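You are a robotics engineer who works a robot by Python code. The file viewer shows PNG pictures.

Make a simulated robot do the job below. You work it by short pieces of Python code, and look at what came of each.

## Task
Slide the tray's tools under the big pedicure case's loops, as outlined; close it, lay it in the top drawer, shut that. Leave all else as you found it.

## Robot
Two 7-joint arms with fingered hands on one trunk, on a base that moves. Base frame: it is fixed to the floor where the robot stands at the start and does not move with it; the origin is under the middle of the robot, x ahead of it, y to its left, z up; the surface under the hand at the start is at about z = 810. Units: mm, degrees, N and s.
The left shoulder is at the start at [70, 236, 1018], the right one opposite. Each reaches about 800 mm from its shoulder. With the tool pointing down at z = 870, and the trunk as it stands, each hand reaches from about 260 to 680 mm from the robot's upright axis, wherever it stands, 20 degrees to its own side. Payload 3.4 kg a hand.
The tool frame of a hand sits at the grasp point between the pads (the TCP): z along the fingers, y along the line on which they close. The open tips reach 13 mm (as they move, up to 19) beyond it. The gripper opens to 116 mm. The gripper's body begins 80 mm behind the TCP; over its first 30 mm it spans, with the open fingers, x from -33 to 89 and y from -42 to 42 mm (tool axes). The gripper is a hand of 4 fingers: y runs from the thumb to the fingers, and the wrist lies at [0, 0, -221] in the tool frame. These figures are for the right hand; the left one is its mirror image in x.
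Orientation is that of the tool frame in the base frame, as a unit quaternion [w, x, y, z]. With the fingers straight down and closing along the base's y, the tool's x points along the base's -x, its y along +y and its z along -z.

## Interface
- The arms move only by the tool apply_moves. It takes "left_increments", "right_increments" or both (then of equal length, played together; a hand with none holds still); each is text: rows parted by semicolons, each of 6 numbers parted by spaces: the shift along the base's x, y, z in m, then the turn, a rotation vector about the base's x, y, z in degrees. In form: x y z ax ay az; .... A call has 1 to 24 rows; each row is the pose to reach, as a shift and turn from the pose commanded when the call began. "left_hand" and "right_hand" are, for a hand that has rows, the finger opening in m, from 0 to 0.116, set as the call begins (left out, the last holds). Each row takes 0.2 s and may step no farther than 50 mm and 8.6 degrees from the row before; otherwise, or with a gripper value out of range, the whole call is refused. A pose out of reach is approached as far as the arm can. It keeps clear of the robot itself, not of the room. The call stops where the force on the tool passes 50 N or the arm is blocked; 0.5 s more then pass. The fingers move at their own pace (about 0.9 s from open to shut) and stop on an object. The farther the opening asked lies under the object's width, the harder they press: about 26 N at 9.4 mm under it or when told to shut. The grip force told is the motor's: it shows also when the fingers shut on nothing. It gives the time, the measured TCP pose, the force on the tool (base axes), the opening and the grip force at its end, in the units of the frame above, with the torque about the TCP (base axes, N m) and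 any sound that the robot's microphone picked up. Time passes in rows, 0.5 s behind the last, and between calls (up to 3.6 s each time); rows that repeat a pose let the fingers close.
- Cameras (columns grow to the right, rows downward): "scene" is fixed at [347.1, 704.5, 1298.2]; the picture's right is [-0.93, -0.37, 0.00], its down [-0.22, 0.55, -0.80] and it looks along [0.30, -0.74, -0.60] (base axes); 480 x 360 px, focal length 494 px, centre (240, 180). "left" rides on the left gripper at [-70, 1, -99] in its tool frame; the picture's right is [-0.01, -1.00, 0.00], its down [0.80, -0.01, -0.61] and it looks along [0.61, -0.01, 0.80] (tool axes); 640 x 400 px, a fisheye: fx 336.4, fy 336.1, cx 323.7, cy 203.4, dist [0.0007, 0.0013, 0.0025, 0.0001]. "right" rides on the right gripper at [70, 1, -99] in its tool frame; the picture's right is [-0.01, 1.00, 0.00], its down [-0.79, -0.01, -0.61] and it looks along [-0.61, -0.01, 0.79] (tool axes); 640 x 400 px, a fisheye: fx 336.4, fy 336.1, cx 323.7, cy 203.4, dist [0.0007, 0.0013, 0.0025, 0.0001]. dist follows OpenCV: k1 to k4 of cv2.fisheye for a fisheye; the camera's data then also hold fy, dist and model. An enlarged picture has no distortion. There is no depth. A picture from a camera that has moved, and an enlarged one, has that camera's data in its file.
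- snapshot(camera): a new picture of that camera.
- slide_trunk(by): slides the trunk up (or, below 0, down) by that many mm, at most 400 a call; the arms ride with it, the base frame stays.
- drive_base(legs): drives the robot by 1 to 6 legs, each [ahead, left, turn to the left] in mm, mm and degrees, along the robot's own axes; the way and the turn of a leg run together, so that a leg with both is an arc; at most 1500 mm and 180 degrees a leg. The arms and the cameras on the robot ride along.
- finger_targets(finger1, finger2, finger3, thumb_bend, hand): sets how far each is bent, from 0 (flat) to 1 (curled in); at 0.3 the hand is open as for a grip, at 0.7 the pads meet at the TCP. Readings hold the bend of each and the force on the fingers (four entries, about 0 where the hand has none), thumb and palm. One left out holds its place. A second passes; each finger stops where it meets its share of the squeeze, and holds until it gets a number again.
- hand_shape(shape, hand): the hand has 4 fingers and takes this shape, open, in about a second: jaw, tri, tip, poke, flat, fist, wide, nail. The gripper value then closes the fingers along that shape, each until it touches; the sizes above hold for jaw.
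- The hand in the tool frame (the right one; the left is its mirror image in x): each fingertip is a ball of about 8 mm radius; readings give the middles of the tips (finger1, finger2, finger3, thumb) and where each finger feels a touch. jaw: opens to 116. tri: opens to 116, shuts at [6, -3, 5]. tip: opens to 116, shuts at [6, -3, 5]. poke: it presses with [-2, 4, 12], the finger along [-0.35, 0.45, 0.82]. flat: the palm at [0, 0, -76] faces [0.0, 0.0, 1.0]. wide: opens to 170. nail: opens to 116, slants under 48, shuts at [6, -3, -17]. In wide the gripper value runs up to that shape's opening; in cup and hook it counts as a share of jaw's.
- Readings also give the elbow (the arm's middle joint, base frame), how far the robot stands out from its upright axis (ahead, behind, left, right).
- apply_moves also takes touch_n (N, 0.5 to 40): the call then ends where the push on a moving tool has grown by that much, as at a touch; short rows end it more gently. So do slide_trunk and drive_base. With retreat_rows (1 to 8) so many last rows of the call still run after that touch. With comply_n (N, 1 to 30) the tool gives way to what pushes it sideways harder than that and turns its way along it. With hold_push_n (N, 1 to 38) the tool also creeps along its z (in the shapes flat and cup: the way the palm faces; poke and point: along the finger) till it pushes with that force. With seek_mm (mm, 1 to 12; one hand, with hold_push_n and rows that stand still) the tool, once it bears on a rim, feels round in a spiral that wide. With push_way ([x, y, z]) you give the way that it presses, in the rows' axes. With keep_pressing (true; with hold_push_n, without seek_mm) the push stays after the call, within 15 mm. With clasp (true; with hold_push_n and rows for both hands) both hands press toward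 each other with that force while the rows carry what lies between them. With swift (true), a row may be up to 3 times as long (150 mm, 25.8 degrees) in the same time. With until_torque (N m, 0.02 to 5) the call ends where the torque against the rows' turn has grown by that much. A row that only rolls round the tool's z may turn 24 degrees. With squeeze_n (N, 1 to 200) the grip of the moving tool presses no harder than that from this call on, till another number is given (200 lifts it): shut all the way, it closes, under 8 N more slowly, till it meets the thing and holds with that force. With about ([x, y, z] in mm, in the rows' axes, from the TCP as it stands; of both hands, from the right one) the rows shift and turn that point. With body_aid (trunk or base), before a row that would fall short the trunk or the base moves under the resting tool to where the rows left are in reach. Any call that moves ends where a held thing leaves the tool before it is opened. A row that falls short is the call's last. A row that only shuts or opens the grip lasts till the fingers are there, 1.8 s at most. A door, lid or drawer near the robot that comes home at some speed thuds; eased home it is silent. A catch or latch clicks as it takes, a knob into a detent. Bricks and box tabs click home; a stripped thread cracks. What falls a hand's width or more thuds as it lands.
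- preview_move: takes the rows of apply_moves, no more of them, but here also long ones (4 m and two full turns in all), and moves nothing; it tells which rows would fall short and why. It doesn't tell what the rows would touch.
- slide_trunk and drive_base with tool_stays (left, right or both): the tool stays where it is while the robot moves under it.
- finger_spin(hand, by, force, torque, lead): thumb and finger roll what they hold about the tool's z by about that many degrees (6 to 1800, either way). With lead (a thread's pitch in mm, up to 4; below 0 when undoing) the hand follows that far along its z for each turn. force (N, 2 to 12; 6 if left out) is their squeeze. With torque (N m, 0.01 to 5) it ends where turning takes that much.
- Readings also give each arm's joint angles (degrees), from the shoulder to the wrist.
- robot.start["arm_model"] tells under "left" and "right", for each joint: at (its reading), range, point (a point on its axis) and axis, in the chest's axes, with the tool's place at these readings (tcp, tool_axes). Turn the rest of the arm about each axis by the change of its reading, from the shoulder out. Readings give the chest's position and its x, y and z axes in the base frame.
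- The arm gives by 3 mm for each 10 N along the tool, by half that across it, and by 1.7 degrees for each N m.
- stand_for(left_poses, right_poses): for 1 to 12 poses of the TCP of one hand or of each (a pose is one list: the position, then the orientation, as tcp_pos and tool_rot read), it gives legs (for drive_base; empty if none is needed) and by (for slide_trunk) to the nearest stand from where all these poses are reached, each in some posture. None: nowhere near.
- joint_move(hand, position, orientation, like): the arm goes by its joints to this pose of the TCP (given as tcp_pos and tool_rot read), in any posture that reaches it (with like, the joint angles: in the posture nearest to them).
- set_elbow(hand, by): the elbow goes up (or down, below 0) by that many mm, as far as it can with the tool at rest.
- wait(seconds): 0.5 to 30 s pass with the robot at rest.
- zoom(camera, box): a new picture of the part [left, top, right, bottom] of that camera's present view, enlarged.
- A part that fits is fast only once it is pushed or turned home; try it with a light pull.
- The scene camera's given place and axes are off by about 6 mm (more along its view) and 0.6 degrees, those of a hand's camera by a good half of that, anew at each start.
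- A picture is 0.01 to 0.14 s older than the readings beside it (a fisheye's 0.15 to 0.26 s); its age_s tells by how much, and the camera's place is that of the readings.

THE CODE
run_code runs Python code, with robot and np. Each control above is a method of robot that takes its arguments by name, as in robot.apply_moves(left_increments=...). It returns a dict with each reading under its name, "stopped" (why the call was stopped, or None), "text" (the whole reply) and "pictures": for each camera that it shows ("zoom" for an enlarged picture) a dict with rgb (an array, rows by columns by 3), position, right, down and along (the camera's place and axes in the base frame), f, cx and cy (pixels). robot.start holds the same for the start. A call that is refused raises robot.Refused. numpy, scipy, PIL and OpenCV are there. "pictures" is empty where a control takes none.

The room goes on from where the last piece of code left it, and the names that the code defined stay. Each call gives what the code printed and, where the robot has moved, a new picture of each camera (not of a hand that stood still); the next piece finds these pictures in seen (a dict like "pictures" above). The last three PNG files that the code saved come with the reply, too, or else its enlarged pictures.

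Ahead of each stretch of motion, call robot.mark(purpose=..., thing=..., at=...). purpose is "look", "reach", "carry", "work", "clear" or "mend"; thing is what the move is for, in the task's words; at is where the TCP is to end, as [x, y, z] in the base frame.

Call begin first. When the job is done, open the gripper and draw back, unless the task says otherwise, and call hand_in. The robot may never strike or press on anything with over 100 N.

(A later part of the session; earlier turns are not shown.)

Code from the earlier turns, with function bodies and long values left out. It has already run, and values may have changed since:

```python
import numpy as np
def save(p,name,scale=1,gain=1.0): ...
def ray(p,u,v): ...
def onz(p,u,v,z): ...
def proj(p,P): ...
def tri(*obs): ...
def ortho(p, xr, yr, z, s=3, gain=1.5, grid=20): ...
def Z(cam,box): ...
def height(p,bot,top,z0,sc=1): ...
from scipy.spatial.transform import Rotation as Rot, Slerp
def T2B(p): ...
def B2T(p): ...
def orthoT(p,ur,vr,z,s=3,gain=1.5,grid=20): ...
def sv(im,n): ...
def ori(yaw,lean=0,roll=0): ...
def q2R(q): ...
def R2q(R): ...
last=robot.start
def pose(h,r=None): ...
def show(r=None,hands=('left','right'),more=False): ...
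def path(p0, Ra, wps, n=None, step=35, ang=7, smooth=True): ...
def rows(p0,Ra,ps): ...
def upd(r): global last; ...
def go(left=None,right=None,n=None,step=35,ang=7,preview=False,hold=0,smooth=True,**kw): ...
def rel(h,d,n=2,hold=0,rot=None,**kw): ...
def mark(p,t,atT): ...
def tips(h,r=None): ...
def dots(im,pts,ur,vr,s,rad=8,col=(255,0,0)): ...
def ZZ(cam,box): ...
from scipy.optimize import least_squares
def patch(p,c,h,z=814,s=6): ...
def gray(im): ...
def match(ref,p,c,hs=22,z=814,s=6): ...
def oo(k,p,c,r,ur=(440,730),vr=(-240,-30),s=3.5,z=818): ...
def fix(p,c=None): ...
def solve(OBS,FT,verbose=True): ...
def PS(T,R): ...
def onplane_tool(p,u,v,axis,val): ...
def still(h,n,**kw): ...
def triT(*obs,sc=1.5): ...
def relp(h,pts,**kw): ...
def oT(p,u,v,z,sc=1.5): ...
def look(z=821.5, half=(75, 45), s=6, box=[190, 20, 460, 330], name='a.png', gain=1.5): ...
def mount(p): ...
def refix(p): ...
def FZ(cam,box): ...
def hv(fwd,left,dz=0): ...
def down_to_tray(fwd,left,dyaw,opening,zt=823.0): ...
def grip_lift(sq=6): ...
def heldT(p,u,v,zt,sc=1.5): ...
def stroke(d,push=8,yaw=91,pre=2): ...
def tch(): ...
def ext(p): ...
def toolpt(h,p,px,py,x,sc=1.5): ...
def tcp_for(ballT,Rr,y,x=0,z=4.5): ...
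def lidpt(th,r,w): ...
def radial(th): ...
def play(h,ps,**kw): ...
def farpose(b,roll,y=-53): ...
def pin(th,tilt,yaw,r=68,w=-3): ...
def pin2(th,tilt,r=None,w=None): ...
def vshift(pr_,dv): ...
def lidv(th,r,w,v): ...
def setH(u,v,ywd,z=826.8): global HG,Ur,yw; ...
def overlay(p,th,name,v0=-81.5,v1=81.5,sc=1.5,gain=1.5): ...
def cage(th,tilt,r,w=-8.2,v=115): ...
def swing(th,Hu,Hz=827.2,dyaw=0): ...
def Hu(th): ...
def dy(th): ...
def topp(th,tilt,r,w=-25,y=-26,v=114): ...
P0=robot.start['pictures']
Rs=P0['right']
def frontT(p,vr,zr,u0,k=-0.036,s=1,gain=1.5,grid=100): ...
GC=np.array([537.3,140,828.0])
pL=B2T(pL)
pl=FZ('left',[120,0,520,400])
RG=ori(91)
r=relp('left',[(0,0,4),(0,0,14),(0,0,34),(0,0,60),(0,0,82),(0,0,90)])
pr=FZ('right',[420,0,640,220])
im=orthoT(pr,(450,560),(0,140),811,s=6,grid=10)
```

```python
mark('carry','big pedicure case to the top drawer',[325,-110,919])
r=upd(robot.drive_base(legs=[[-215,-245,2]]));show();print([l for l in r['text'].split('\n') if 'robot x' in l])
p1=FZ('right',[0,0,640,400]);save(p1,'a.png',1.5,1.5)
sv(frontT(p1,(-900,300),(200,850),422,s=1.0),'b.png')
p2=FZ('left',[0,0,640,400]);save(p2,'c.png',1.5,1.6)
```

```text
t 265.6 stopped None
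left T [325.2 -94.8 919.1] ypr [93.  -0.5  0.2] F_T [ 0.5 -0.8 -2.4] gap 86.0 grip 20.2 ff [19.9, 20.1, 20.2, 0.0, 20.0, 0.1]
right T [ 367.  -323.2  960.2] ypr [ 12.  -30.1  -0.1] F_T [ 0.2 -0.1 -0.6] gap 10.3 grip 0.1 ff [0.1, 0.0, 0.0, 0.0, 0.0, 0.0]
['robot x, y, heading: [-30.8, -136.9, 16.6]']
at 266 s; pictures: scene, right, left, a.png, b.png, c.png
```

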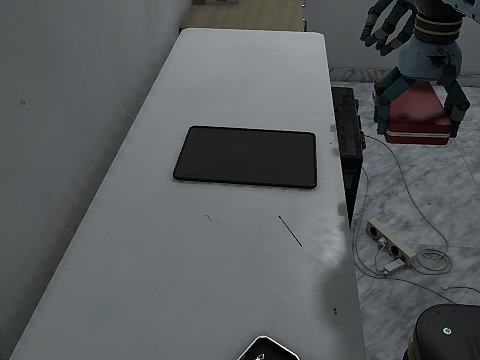

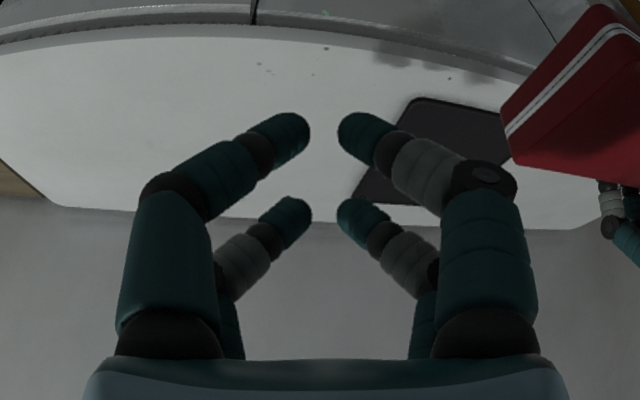

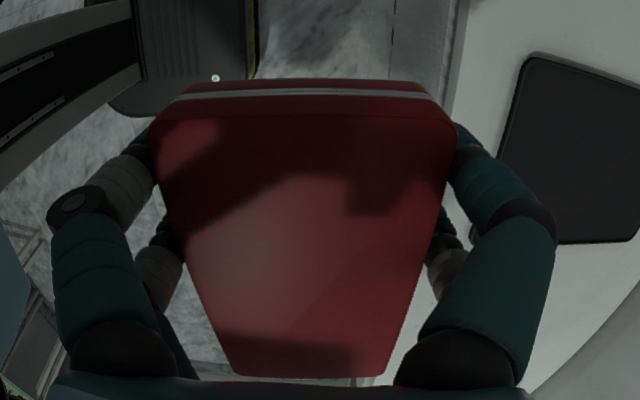

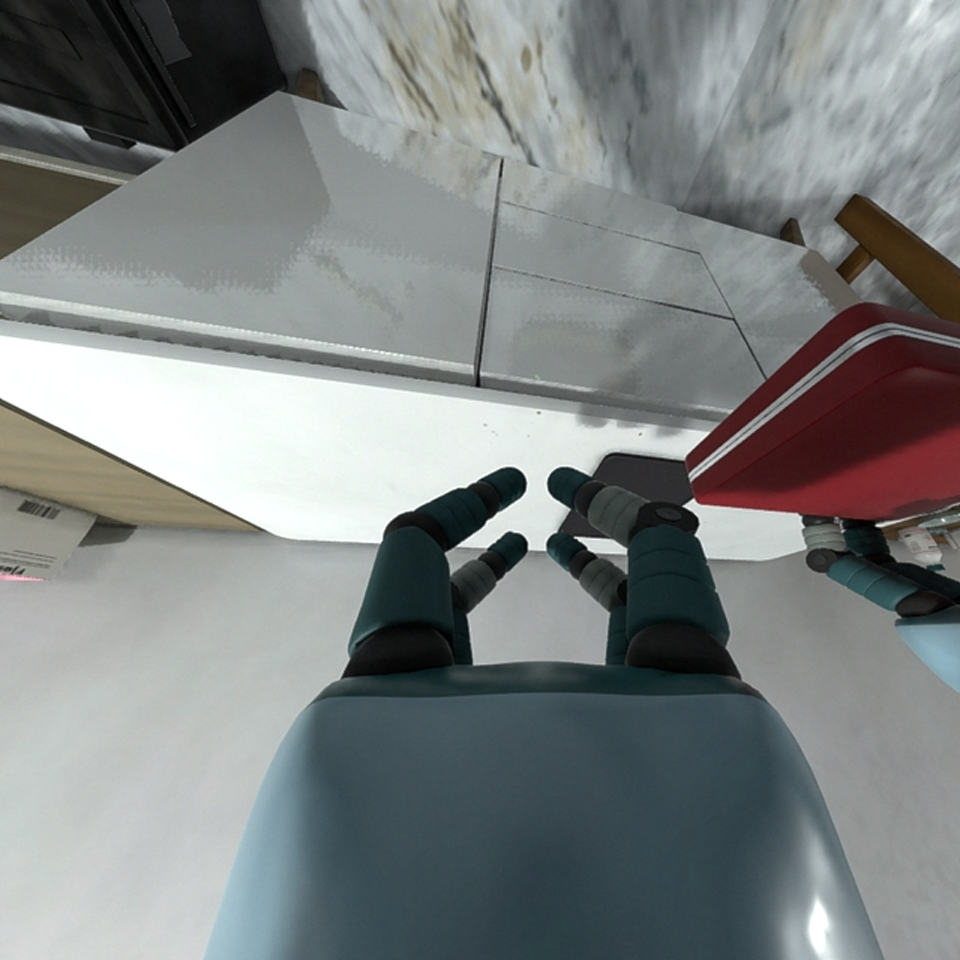

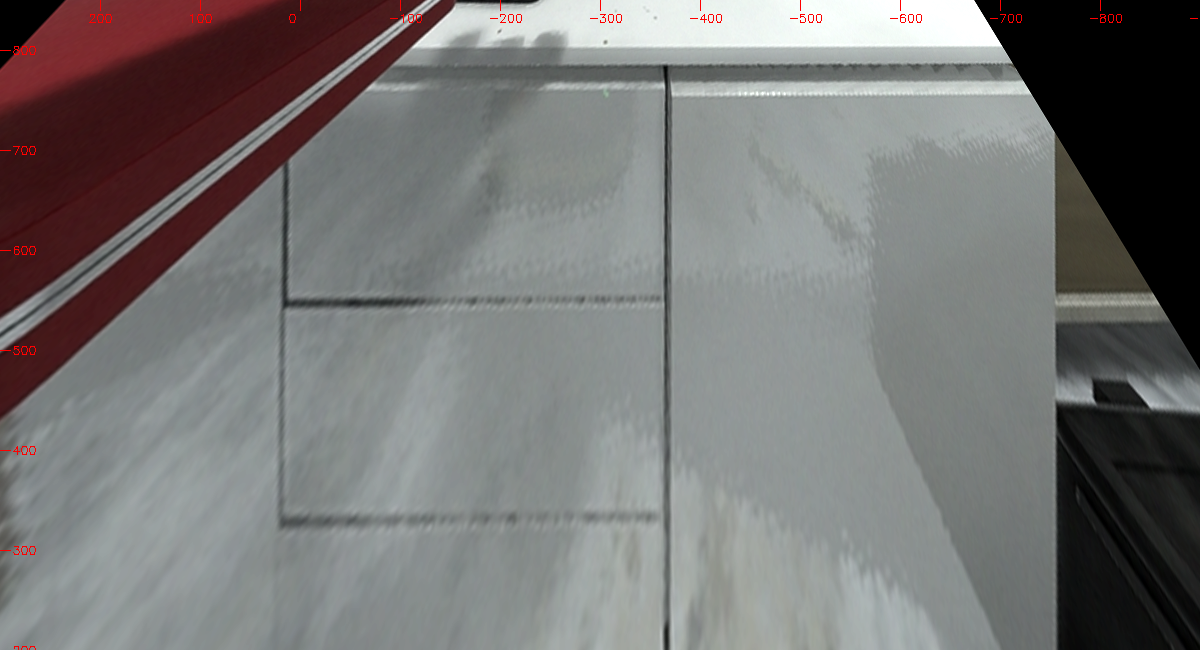

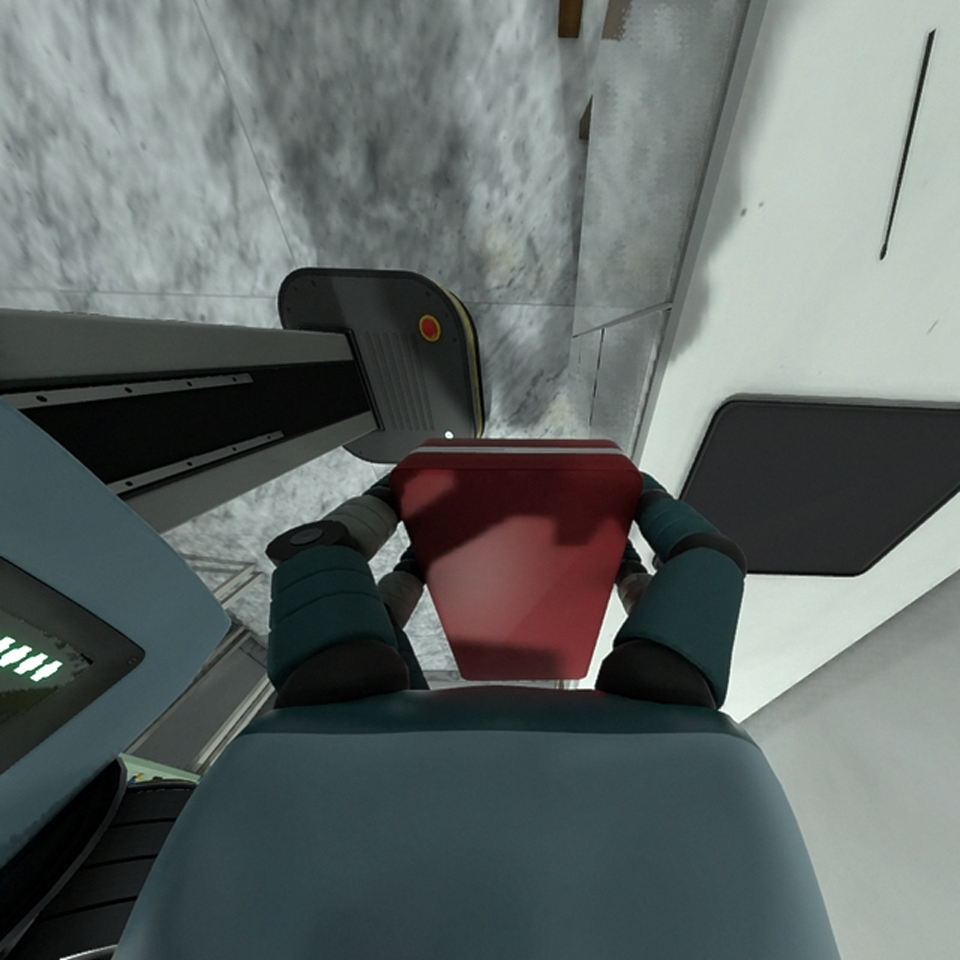

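```python
s7=FZ('scene',[270,0,350,60]);save(s7,'a.png',2,1.8)
p3=FZ('right',[200,0,520,80]);save(p3,'b.png',1.5,1.7)
p4=FZ('right',[0,0,160,60]);save(p4,'c.png',1.5,1.8)
```

```text
at 266 s; pictures: a.png, b.png, c.png
```

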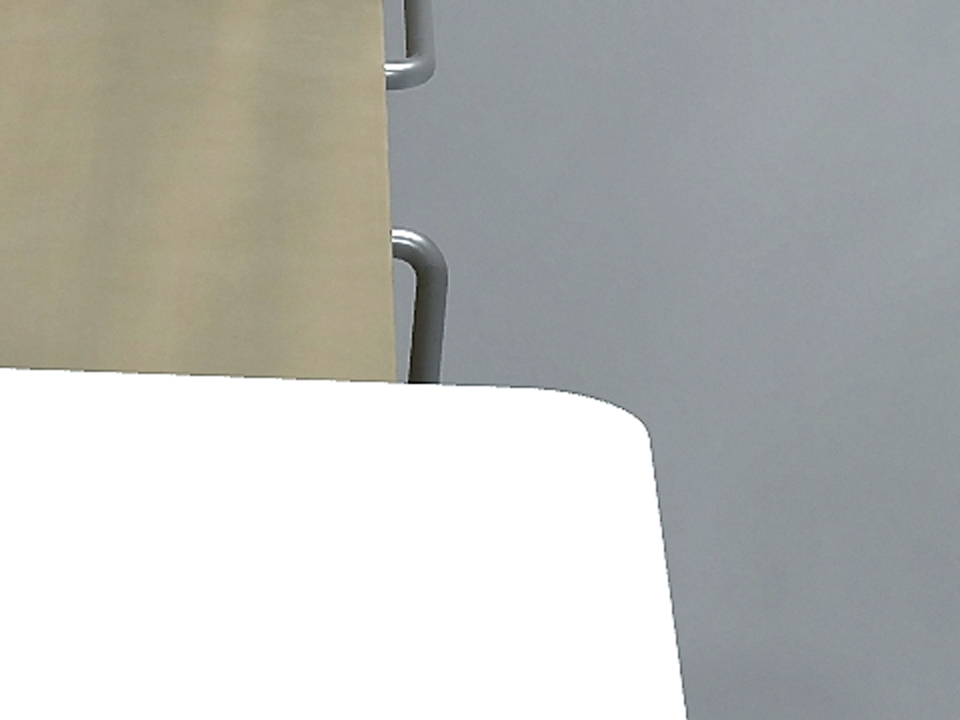

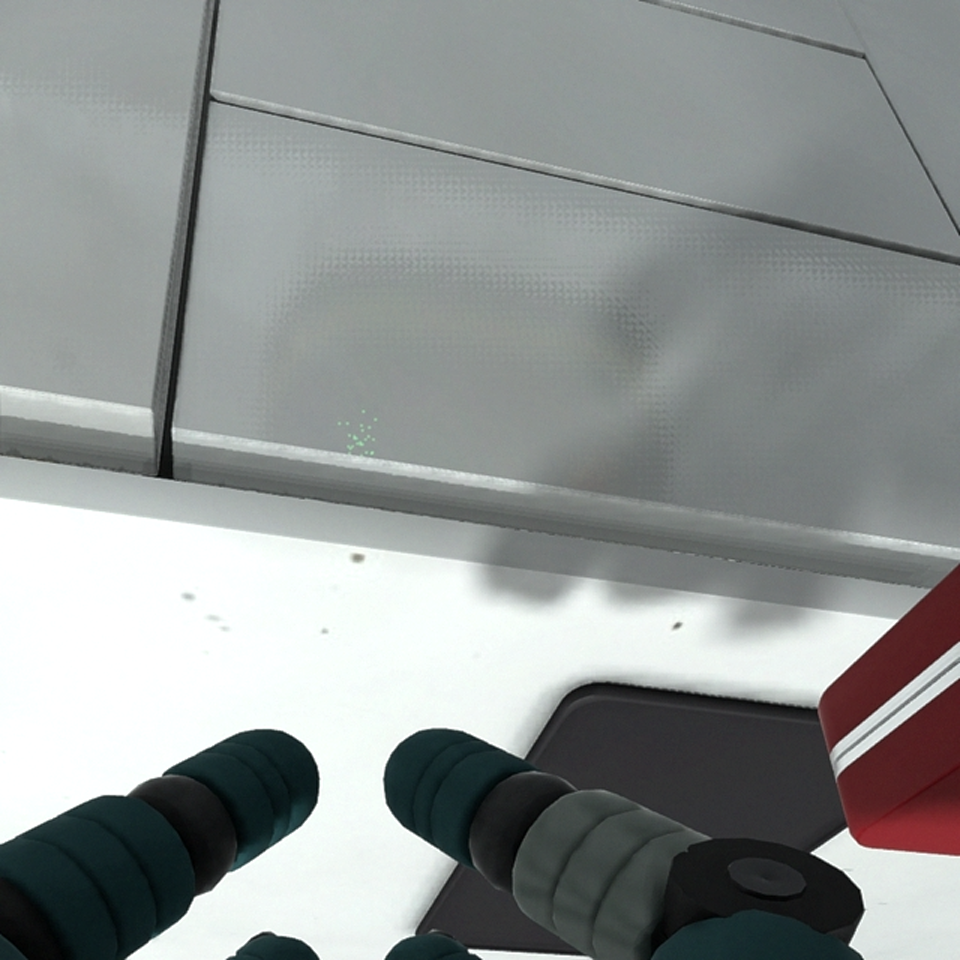

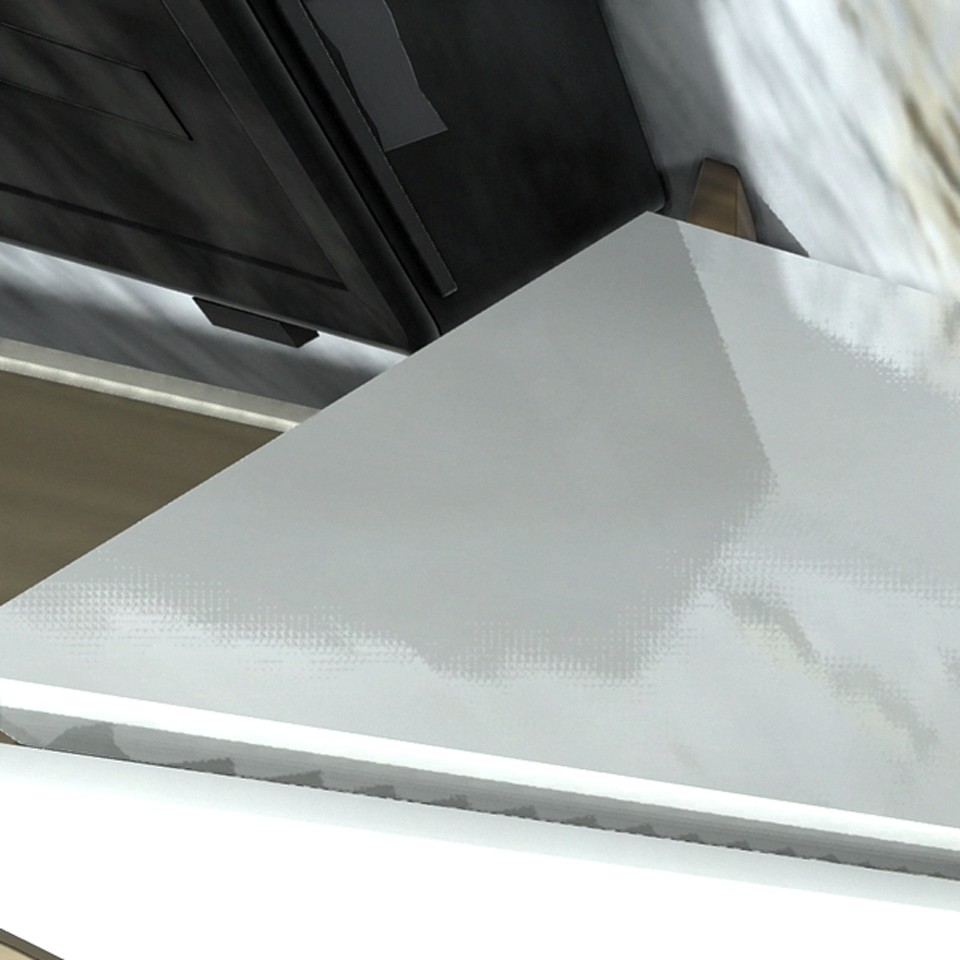

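```python
p3=FZ('right',[225,0,295,50]);save(p3,'a.png',1.5,1.6)
p4=FZ('left',[380,0,500,100]);save(p4,'b.png',1.5,1.7)
p5=FZ('left',[350,0,520,400]);save(p5,'c.png',1.5,1.7)
print(B2T(np.array(p3['position'])),B2T(np.array(p4['position'])))
```

```text
[ 259.25 -347.17 1014.29] [ 328.58  -24.9  1015.58]
at 266 s; pictures: a.png, b.png, c.png
```

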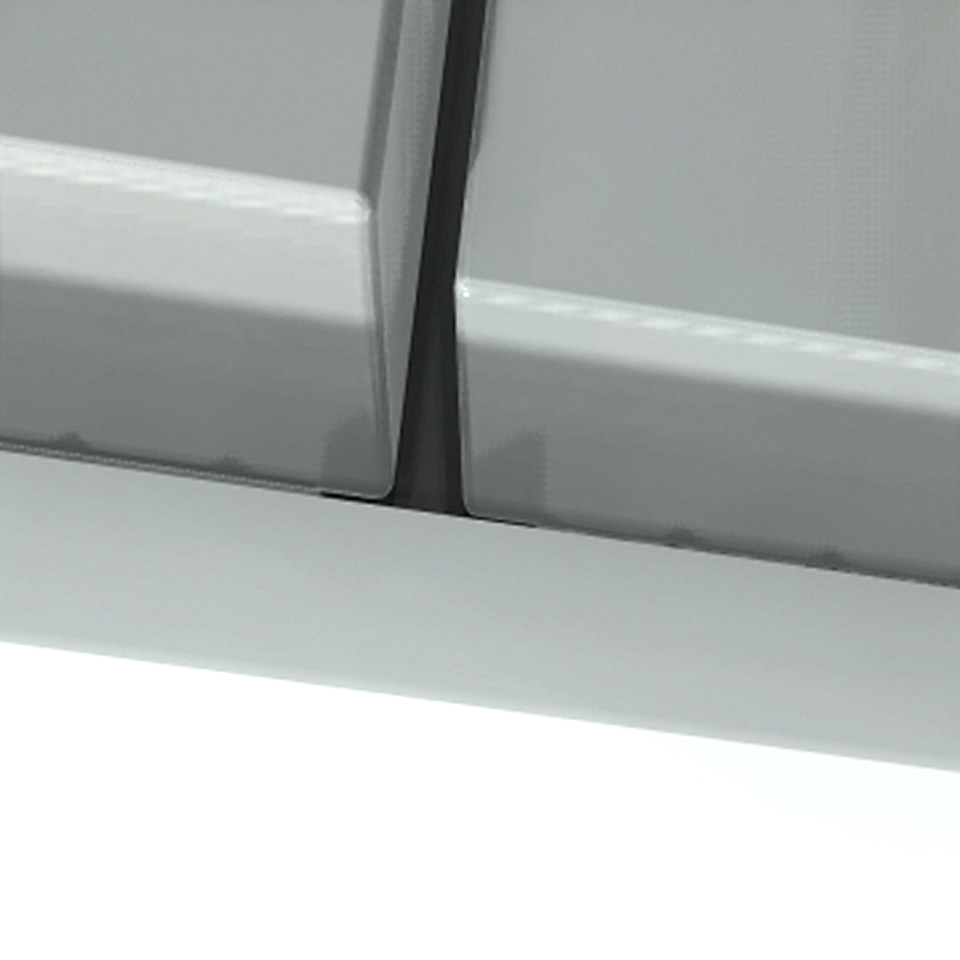

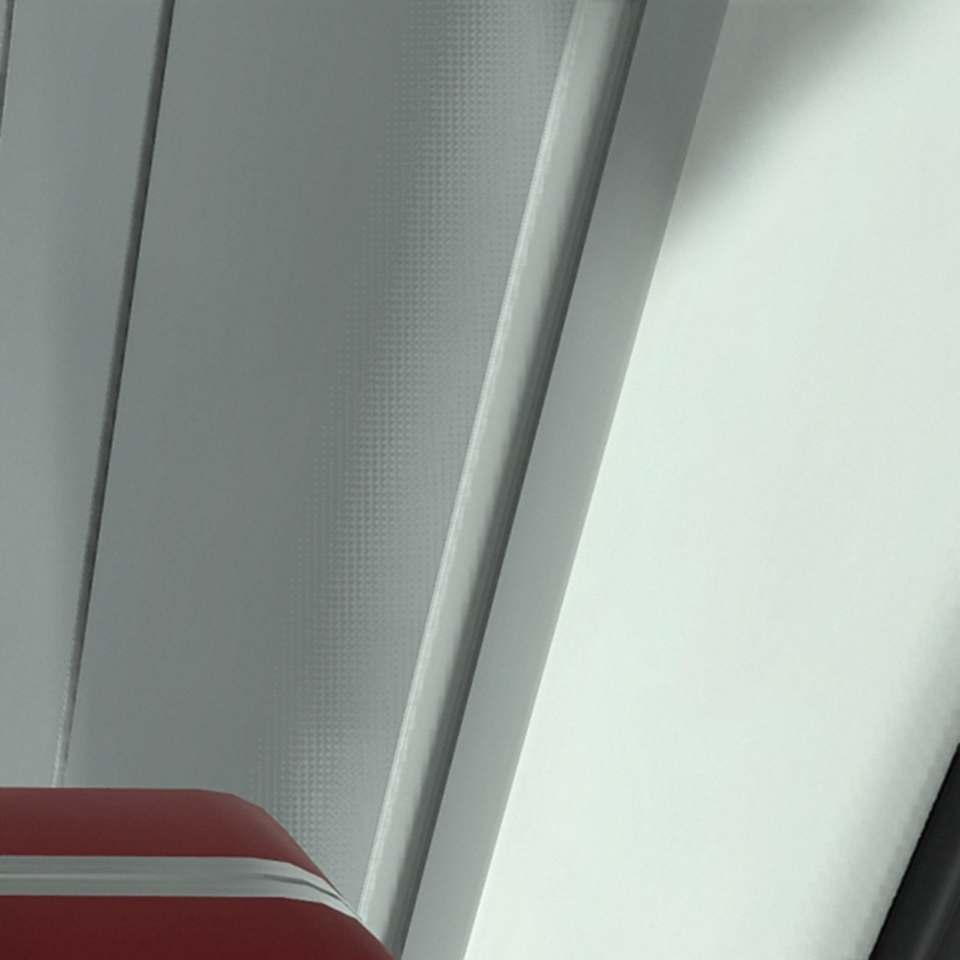

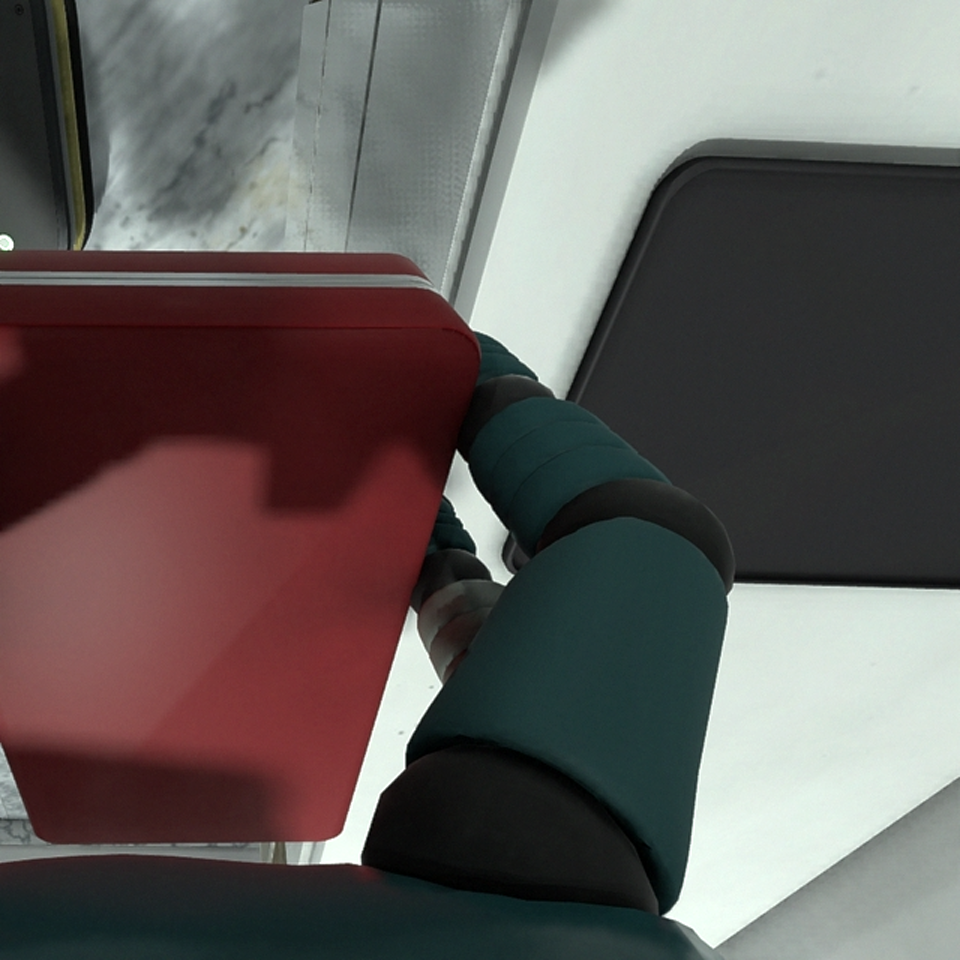

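```python
e1=oT(s7,383,2,780,sc=2);e2=oT(s7,396,378,780,sc=2);print('edge',e1,e2)
def onu(p,px,py,u0,k=-0.036,sc=1.5):
    o,d=ray(p,px/sc,py/sc);o=B2T(o);d=B2T(d);t=(u0+k*o[1]-o[0])/(d[0]-k*d[1]);return (o+t*d).round(1)
for nm_,px,py in [('upper bend',421,70),('upper top',419,1),('lower bend',432,262),('lower low',425,380)]:
    o,d=ray(s7,px/2,py/2);o=B2T(o);d=B2T(d);print(nm_,[ (o+d*(v_-o[1])/d[1]).round(0) for v_ in (-1000,-1200,-1400,-1600)])
p6=FZ('right',[0,0,640,400])
sv(frontT(p6,(-1500,-600),(100,850),455,s=1.0),'b.png')
save(seen['right']['rgb'][0:260,0:120],'a.png',4,2.0)
sv(frontT(Rs,(-1700,-600),(100,850),455,s=1.0),'c.png')
```

```text
edge [  513.7 -1147.6   780. ] [ 502.7 -844.7  780. ]
upper bend [array([  502., -1000.,   807.]), array([  501., -1200.,   745.]), array([  500., -1400.,   684.]), array([  499., -1600.,   622.])]
upper top [array([  504., -1000.,   825.]), array([  503., -1200.,   765.]), array([  503., -1400.,   706.]), array([  502., -1600.,   646.])]
lower bend [array([  495., -1000.,   756.]), array([  493., -1200.,   688.]), array([  491., -1400.,   620.]), array([  490., -1600.,   552.])]
lower low [array([  494., -1000.,   724.]), array([  492., -1200.,   652.]), array([  490., -1400.,   580.]), array([  488., -1600.,   508.])]
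at 266 s; pictures: b.png, a.png, c.png
```

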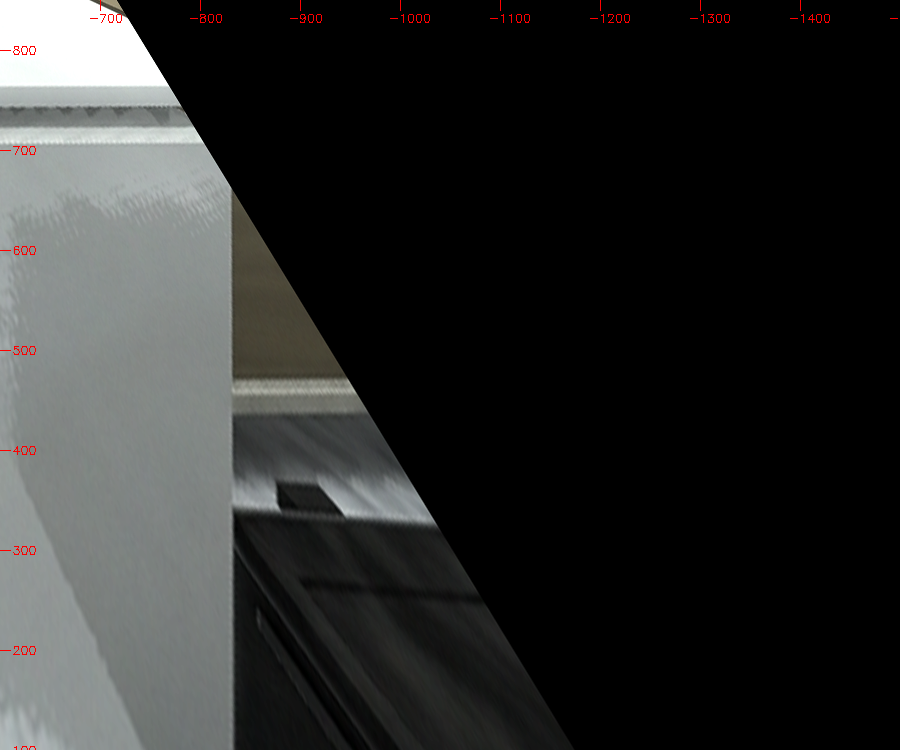

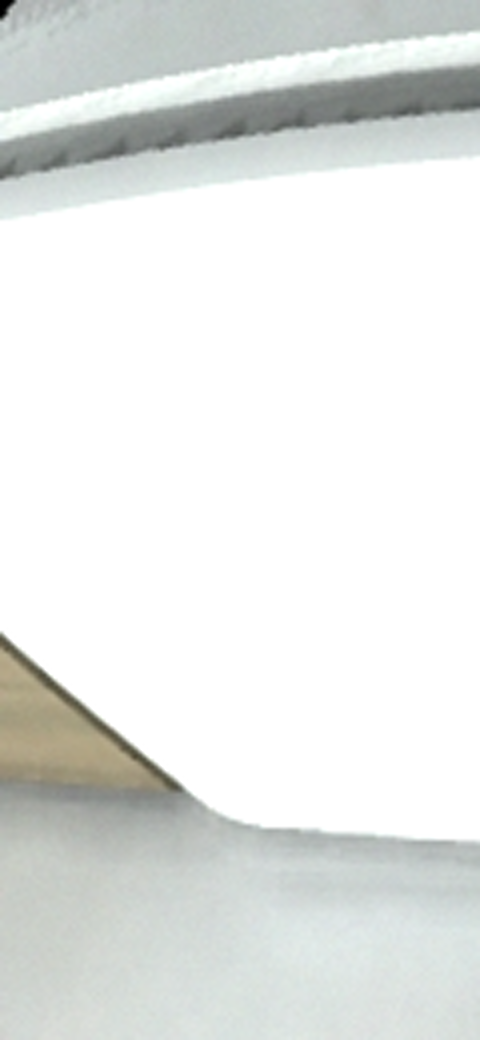

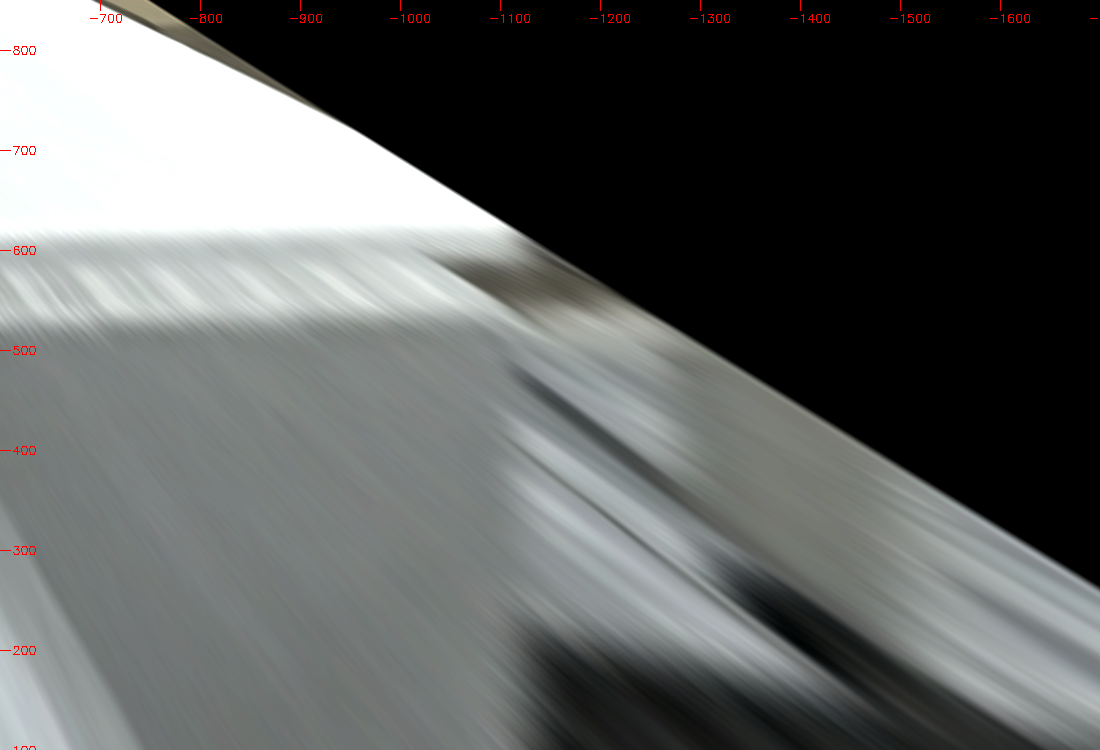

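```python
qa=FZ('right',[440,0,640,120]);save(qa,'a.png',1.5,1.7)
qb=FZ('left',[380,0,520,40]);save(qb,'b.png',1.5,1.7)
print('corner1',triT((p1,735,318),(p2,604,328)),'corner2',triT((p1,699,252),(p2,581,336)))
print('slab edge',oT(p1,300,366,810),oT(p1,480,400,810),oT(p1,660,425,810),oT(p2,678,310,810),oT(p2,640,450,810))
```

```text
corner1 (array([416.9,   3.1, 561.9]), [2.6, 2.6]) corner2 (array([414.2,  -0. , 359.2]), [1.8, 1.8])
slab edge [ 425.2 -500.9  810. ] [ 428.4 -361.2  810. ] [ 421.9 -179.3  810. ] [412.9  -1.3 810. ] [416.1 -86.2 810. ]
at 266 s; pictures: a.png, b.png
```

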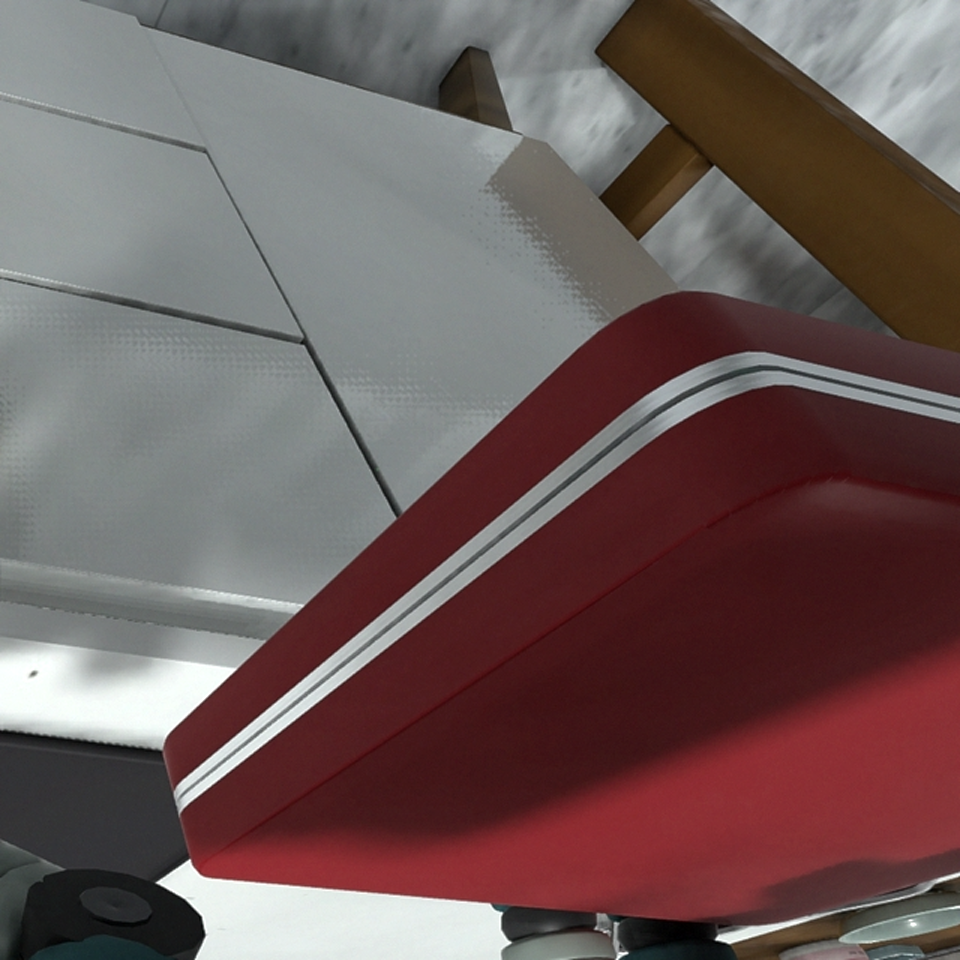

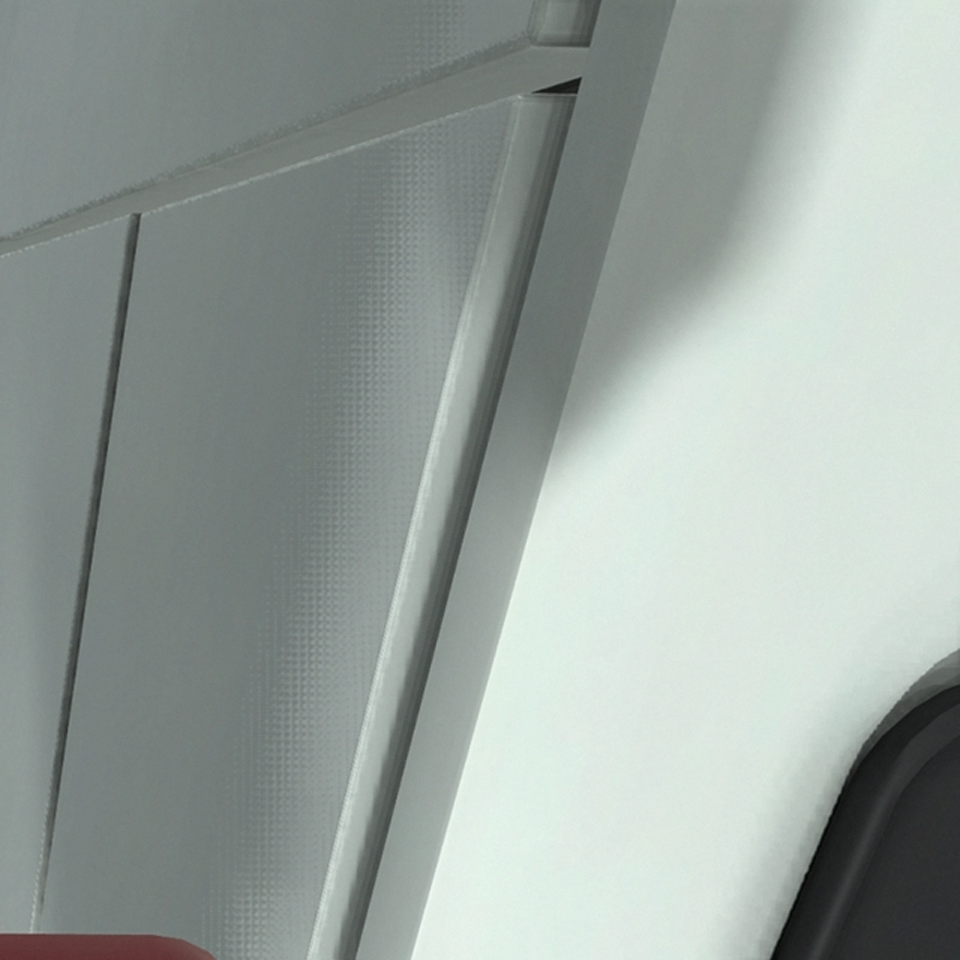

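```python
def rT(p,px,py,sc=1.5):
    o,d=ray(p,px/sc,py/sc);return B2T(o),B2T(d)
for z_ in (755,760,765,770,775):
    print(z_,'R front',oT(p3,458,288,z_),'R back',oT(p3,468,515,z_),'door front',oT(p3,370,205,z_),'door back',oT(p3,390,495,z_),'| L front',oT(qb,517,95,z_),oT(qb,315,950,z_))
print('slab top edge R',oT(p3,460,703,810),oT(p3,955,770,810),oT(p3,5,642,810),' L',oT(qb,675,2,810),oT(qb,412,955,810))
for z_ in (786,790,794): print(z_,'slab low edge R',oT(p3,430,510,z_),'L',oT(qb,600,2,z_),oT(qb,357,955,z_))
```

```text
755 R front [ 440.5 -365.1  755. ] R back [ 458.3 -364.3  755. ] door front [ 435.7 -371.2  755. ] door back [ 457.8 -370.2  755. ] | L front [423.    4.1 755. ] [427.6 -94.8 755. ]
760 R front [ 437.  -364.8  760. ] R back [ 454.5 -364.   760. ] door front [ 432.3 -370.8  760. ] door back [ 454.  -369.7  760. ] | L front [421.2   3.5 760. ] [425.7 -93.5 760. ]
765 R front [ 433.5 -364.4  765. ] R back [ 450.7 -363.6  765. ] door front [ 428.9 -370.3  765. ] door back [ 450.2 -369.3  765. ] | L front [419.4   3.  765. ] [423.8 -92.1 765. ]
770 R front [ 430.  -364.1  770. ] R back [ 446.8 -363.3  770. ] door front [ 425.5 -369.9  770. ] door back [ 446.3 -368.8  770. ] | L front [417.6   2.4 770. ] [421.9 -90.8 770. ]
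775 R front [ 426.5 -363.7  775. ] R back [ 443. -363.  775.] door front [ 422.1 -369.4  775. ] door back [ 442.5 -368.4  775. ] | L front [415.8   1.9 775. ] [420.  -89.4 775. ]
slab top edge R [ 429.3 -361.1  810. ] [ 428.1 -329.4  810. ] [ 430.5 -389.1  810. ]  L [415.2   5.1 810. ] [418.7 -79.9 810. ]
786 slab low edge R [ 434.7 -364.8  786. ] L [417.6   8.1 786. ] [421.7 -86.8 786. ]
790 slab low edge R [ 431.6 -364.5  790. ] L [416.1   7.5 790. ] [420.1 -85.7 790. ]
794 slab low edge R [ 428.5 -364.2  794. ] L [414.5   6.9 794. ] [418.5 -84.6 794. ]
at 266 s; pictures: none, as the robot has not moved
```

```python
YD=92.2;Ud=np.array([np.cos(np.radians(2.2)),np.sin(np.radians(2.2)),0]);Vd=np.array([-Ud[1],Ud[0],0])
F0=np.array([429.0,-280,0])   # drawer face at v=-280
def dpose(d,z,down,y=-66,v=0):
    Rr=ori(YD,0,90-down);b=F0+Ud*d+Vd*v;b[2]=z;return (tcp_for(b,Rr,y),Rr)
HP=np.array([[x,y,z] for x in (-27,27) for y,z in ((74,13),(-74,13),(74,-35),(-74,-35))]+[[x,y,z] for x in (-33,33) for y in (-42,42) for z in (-80,-123)]+[[89,25,-85],[89,-25,-85],[89,25,-120],[89,-25,-120],[-75,20,-120],[-75,-20,-120],[-75,20,-160],[-75,-20,-160]],float)
def sweep(h,wp,n=None,**k):
    ps=path(*pose(h),[(T2B(p),R_) for p,R_ in wp],n,35,8,True)
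    for p,R_ in ps:
        P=B2T(p+R_.apply(HP*[1 if h=='right' else -1,1,1]));low=P[P[:,2]<825];hi=P[(P[:,2]>880)&(P[:,2]<1050)]
        print(B2T(p).round(0),'max u low',low[:,0].max().round(0) if len(low) else None,'max v high',hi[:,1].max().round(0) if len(hi) else None)
    return len(ps)
pre=dpose(-32,781,20);print(pre[0])
p0,R0_=pose('right');mid=(np.array([335,-325,835.]),Slerp([0,1],Rot.concatenate([R0_,pre[1]]))(0.55))
n=sweep('right',[mid,(pre[0]+[-22,-10,20],Slerp([0,1],Rot.concatenate([R0_,pre[1]]))(0.92)),pre])
wp=[mid,(pre[0]+[-22,-10,20],Slerp([0,1],Rot.concatenate([R0_,pre[1]]))(0.92)),pre]
go(right=wp,left=[(np.array([330,-70,919.]),ori(92.2))],n=n,preview=True)
```

```text
[ 370.24 -282.26  720.52]
[ 365. -323.  952.] max u low None max v high -244.0
[ 361. -324.  935.] max u low None max v high -244.0
[ 356. -324.  916.] max u low None max v high -245.0
[ 351. -324.  896.] max u low None max v high -247.0
[ 345. -324.  876.] max u low 306.0 max v high -249.0
[ 340. -325.  856.] max u low 329.0 max v high -248.0
[ 335. -325.  836.] max u low 321.0 max v high -243.0
[ 338. -318.  814.] max u low 322.0 max v high -233.0
[ 341. -310.  792.] max u low 324.0 max v high -225.0
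[ 344. -302.  770.] max u low 384.0 max v high None
[ 347. -295.  748.] max u low 391.0 max v high None
[ 361. -287.  729.] max u low 400.0 max v high None
[ 370. -282.  721.] max u low 409.0 max v high None
13 right hand would fall short: row 3, 4, 5, 6, 7, 8, 9, 10, 11, 12, 13 (row 3: joint 4 at its end (1 is at the shoulder); short by 11.0 mm and 4.0 degrees; another posture of the arm reaches the last pose; with body_aid the robot looks for a place from which the rows are in reach)
left fingertips at the last pose, as now bent (base frame): [[281.0, 18.0, 915.0], [292.0, -19.0, 915.0], [390.0, 11.0, 915.0], [379.0, 47.0, 915.0]]
right fingertips at the last pose, as now bent (base frame): [[435.0, -198.0, 706.0], [424.0, -162.0, 706.0], [432.0, -159.0, 731.0], [444.0, -196.0, 730.0]]
at 266 s; pictures: scene
```

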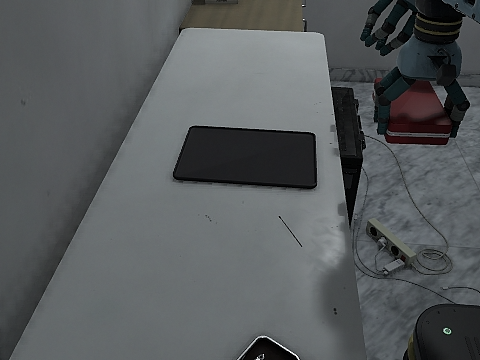

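```python
def seqfor(back):
    o=Ud*back;p0,R0_=pose('right');S_=Slerp([0,1],Rot.concatenate([R0_,pre[1]]))
    a=[((B2T(p0)+pre[0]+o)/2+[-10,0,0],S_(0.5)),(pre[0]+o,pre[1])]
    b=[dpose(26,775,20),dpose(0,770,35),dpose(-25,760,50,y=-50),dpose(-60,750,70,y=-30),dpose(-180,750,80,y=-17)]
    return a+[(p+o,R_) for p,R_ in b]
for back in (60,100,140,180):
    s_=seqfor(back);r=robot.preview_move(right_increments=rows(*pose('right'),[(T2B(p),R_) for p,R_ in s_]));print(back,r['text'].split('\n')[0])
    r=robot.preview_move(left_increments=rows(*pose('left'),[(T2B(np.array([330+back,-75,z_])),ori(92.2)) for z_ in (900,750,595)]));print('   L',r['text'].split('\n')[0])
```

```text
60 right hand would fall short: row 1, 2, 3, 4 (row 1: joint 4 at its end (1 is at the shoulder); short by 57.0 mm and 21.0 degrees; another posture of the arm reaches the last pose; with body_aid the robot looks for a place from which the rows are in reach)
   L every row is in reach
100 right hand would fall short: row 2, 3, 4 (row 2: joint 3, 5 at its end (1 is at the shoulder); short by 69.0 mm and 23.0 degrees; another posture of the arm reaches the last pose; with body_aid the robot looks for a place from which the rows are in reach)
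   L every row is in reach
140 right hand would fall short: row 2, 3, 4 (row 2: joint 3, 5 at its end (1 is at the shoulder); short by 69.0 mm and 21.0 degrees; another posture of the arm reaches the last pose; with body_aid the robot looks for a place from which the rows are in reach)
   L every row is in reach
180 right hand would fall short: row 2, 3, 4 (row 2: joint 3, 5 at its end (1 is at the shoulder); short by 67.0 mm and 19.0 degrees; another posture of the arm reaches the last pose; with body_aid the robot looks for a place from which the rows are in reach)
   L every row is in reach
at 266 s; pictures: scene
```

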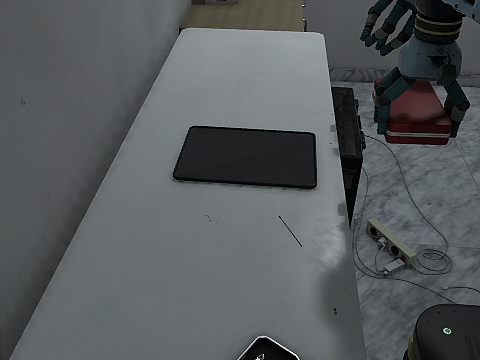

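```python
AM=robot.start['arm_model'];print(AM['right']);print([l for l in last['text'].split('\n') if 'chest' in l or 'joint angles' in l or 'trunk' in l])
print(list(last.keys()))
```

```text
{'at': [103.7, 24.59, -71.21, 83.98, -79.19, 115.21, 153.89], 'range': [[-66.0, 170.0], [-23.0, 147.0], [-147.0, 147.0], [2.0, 144.0], [-164.0, 164.0], [-115.0, 115.0], [-172.0, 172.0]], 'point': [[66.9, -169.9, 0.2], [66.9, -236.8, 0.1], [139.4, -270.9, 18.0], [317.1, -326.0, 71.4], [379.9, -261.5, 118.0], [461.6, -93.9, 206.4], [461.9, -93.9, 151.4]], 'axis': [[0.0, -1.0, -0.0007], [0.2398, 0.0007, -0.9708], [0.8828, -0.4163, 0.2177], [-0.3571, -0.2935, 0.8867], [0.3961, 0.8122, 0.4284], [-0.8979, 0.4402, -0.0043], [0.0051, 0.0006, -1.0]], 'slides': [False, False, False, False, False, False, False], 'tcp': [462.7, -93.8, -15.0], 'tool_axes': [[-1.0, 0.0001, -0.0051], [0.0001, 1.0, 0.0006], [0.0051, 0.0006, -1.0]]}
['left_joint angles: [116.7, 22.2, -96.7, 104.0, -65.3, 88.2, 80.7]', 'right_joint angles: [72.7, 64.1, -42.9, 135.5, -98.8, 101.0, 143.6]', 'trunk travel left (down, up): [-533.0, 407.0]', 'chest position: [-25.7, -140.3, 1026.3]', 'chest axes: [[0.9589, 0.2837, -0.0023], [-0.2836, 0.9589, 0.001], [0.0025, -0.0003, 1.0]]']
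['stopped', 'text', 't', 'left_tcp_pos', 'left_tool_rot', 'left_force', 'left_wrist_torque', 'left_finger_gap', 'left_grip_force', 'left_shape', 'left_bend', 'left_finger forces', 'left_fingertips', 'left_touch', 'left_joint angles', 'left_elbow', 'right_tcp_pos', 'right_tool_rot', 'right_force', 'right_wrist_torque', 'right_finger_gap', 'right_grip_force', 'right_shape', 'right_bend', 'right_finger forces', 'right_fingertips', 'right_joint angles', 'right_elbow', 'trunk travel left (down, up)', 'robot x, y, heading', 'stands out', 'chest position', 'chest axes', 'pictures']
at 266 s; pictures: none, as the robot has not moved
```

```python
def fk(h,q):
    m=AM[h];R=Rot.identity();t=np.zeros(3);pts=[]
    for i in range(7):
        a=np.array(m['axis'][i]);p=np.array(m['point'][i]);pts.append(R.apply(p)+t)
        Ri=Rot.from_rotvec(a/np.linalg.norm(a)*np.radians(q[i]-m['at'][i]));t=t+R.apply(p-Ri.apply(p));R=R*Ri
    return R.apply(m['tcp'])+t,R*Rot.from_matrix(np.array(m['tool_axes']).T),pts
def chest(back=0,dz=0,left=0):
    Rc=Rot.from_matrix(np.array(last['chest axes']).T);return np.array(last['chest position'])+Rc.apply([-back,left,0])+[0,0,dz],Rc
c,Rc=chest();p,R_,_=fk('right',last['right_joint angles']);print(c+Rc.apply(p),last['right_tcp_pos'],np.degrees(((Rc*R_).inv()*pose('right')[1]).magnitude()))
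def ik(h,pT,Rt_,q0,ch,wreg=0.02):
    c,Rc=ch;pt=Rc.inv().apply(T2B(pT)-c);Rt2=Rc.inv()*Rt_;rg=np.array(AM[h]['range'])
    def f(q):
        p,R_,_=fk(h,q);return np.r_[p-pt,np.degrees((R_*Rt2.inv()).as_rotvec())*3,wreg*(q-q0)]
    s=least_squares(f,np.clip(q0,rg[:,0]+3,rg[:,1]-3),bounds=(rg[:,0]+2,rg[:,1]-2));return s.x,np.linalg.norm(s.fun[:6])
q0=np.array(last['right_joint angles'])
for back,dz in [(120,0),(180,0),(120,-120),(180,-120),(180,-200)]:
    ch=chest(back,dz);q=q0.copy();print('back',back,'dz',dz)
    st=B2T(pose('right')[0])-Ud*back+[0,0,dz];S_=Slerp([0,1],Rot.concatenate([pose('right')[1],pre[1]]))
    tr=[(st+(pre[0]-st)*s,S_(s)) for s in (.2,.4,.6,.8,1)]+[dpose(26,775,20),dpose(0,770,35),dpose(-25,760,50,y=-50),dpose(-60,750,70,y=-30),dpose(-120,750,75,y=-17),dpose(-180,750,80,y=-17)]
    for i,(p,R_) in enumerate(tr):
        q,e=ik('right',p,R_,q,ch)
        if i in (2,4,5,7,10): print('  ',i,q.round(0),round(e,1),'elbow',B2T(ch[0]+ch[1].apply(fk('right',q)[2][3])).round(0))
```

```text
[ 434.89 -222.3   960.08] [436.2, -221.0, 960.2] 0.06303570355523798
back 120 dz 0
   2 [  67.   58.  -84.  136. -162.   84.  116.] 0.0 elbow [  59. -579.  962.]
   4 [ 104.   19. -145.  113. -162.   76.  137.] 37.9 elbow [ 160. -431. 1066.]
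   5 [ 102.   17. -145.  100. -162.   65.  134.] 34.4 elbow [ 162. -425. 1058.]
   7 [ 116.   31. -145.  115. -140.   46.  112.] 0.0 elbow [ 128. -486. 1113.]
   10 [ 123.   42. -136.  126.  -94.   56.   78.] 0.0 elbow [  93. -531. 1125.]
back 180 dz 0
   2 [  63.   55.  -78.  128. -161.   81.  111.] 0.0 elbow [   7. -571.  950.]
   4 [ 103.   18. -145.  101. -162.   64.  134.] 33.4 elbow [ 101. -429. 1062.]
   5 [  99.   15. -145.   85. -162.   54.  132.] 28.6 elbow [ 106. -414. 1045.]
   7 [ 114.   25. -145.  101. -132.   37.  104.] 0.0 elbow [  81. -463. 1108.]
   10 [ 117.   39. -133.  112.  -88.   56.   67.] 0.0 elbow [  51. -517. 1114.]
back 120 dz -120
   2 [  70.   58.  -72.  138. -149.   91.  109.] 0.0 elbow [  65. -578.  857.]
   4 [ 124.   31. -145.  129. -162.   70.  130.] 14.8 elbow [ 114. -487. 1022.]
   5 [ 121.   28. -145.  115. -162.   61.  129.] 12.9 elbow [ 126. -472. 1014.]
   7 [ 136.   36. -142.  121. -115.   47.   93.] 0.0 elbow [  78. -508. 1057.]
   10 [ 139.   46. -130.  126.  -73.   68.   67.] 0.0 elbow [  49. -546. 1049.]
back 180 dz -120
   2 [  71.   55.  -72.  130. -149.   87.  106.] 0.0 elbow [  16. -571.  857.]
   4 [ 121.   28. -145.  115. -162.   60.  128.] 11.6 elbow [  64. -476. 1016.]
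   5 [ 117.   23. -145.  101. -162.   51.  128.] 8.9 elbow [  79. -455. 1002.]
   7 [ 130.   31. -140.  106. -109.   42.   83.] 0.0 elbow [  41. -487. 1046.]
   10 [ 132.   41. -128.  112.  -72.   68.   59.] 0.0 elbow [  16. -526. 1043.]
back 180 dz -200
   2 [  77.   54.  -68.  130. -141.   91.  103.] 0.0 elbow [  24. -568.  795.]
   4 [  98.   52. -104.  120. -162.   66.   91.] 0.1 elbow [  32. -561.  845.]
   5 [  96.   45. -104.  106. -161.   58.   90.] 0.0 elbow [  53. -537.  843.]
   7 [ 106.   45.  -96.  104. -113.   72.   63.] 0.0 elbow [  46. -537.  881.]
   10 [110.  46. -88. 106. -81.  97.  60.] 0.0 elbow [  37. -541.  899.]
at 266 s; pictures: none, as the robot has not moved
```

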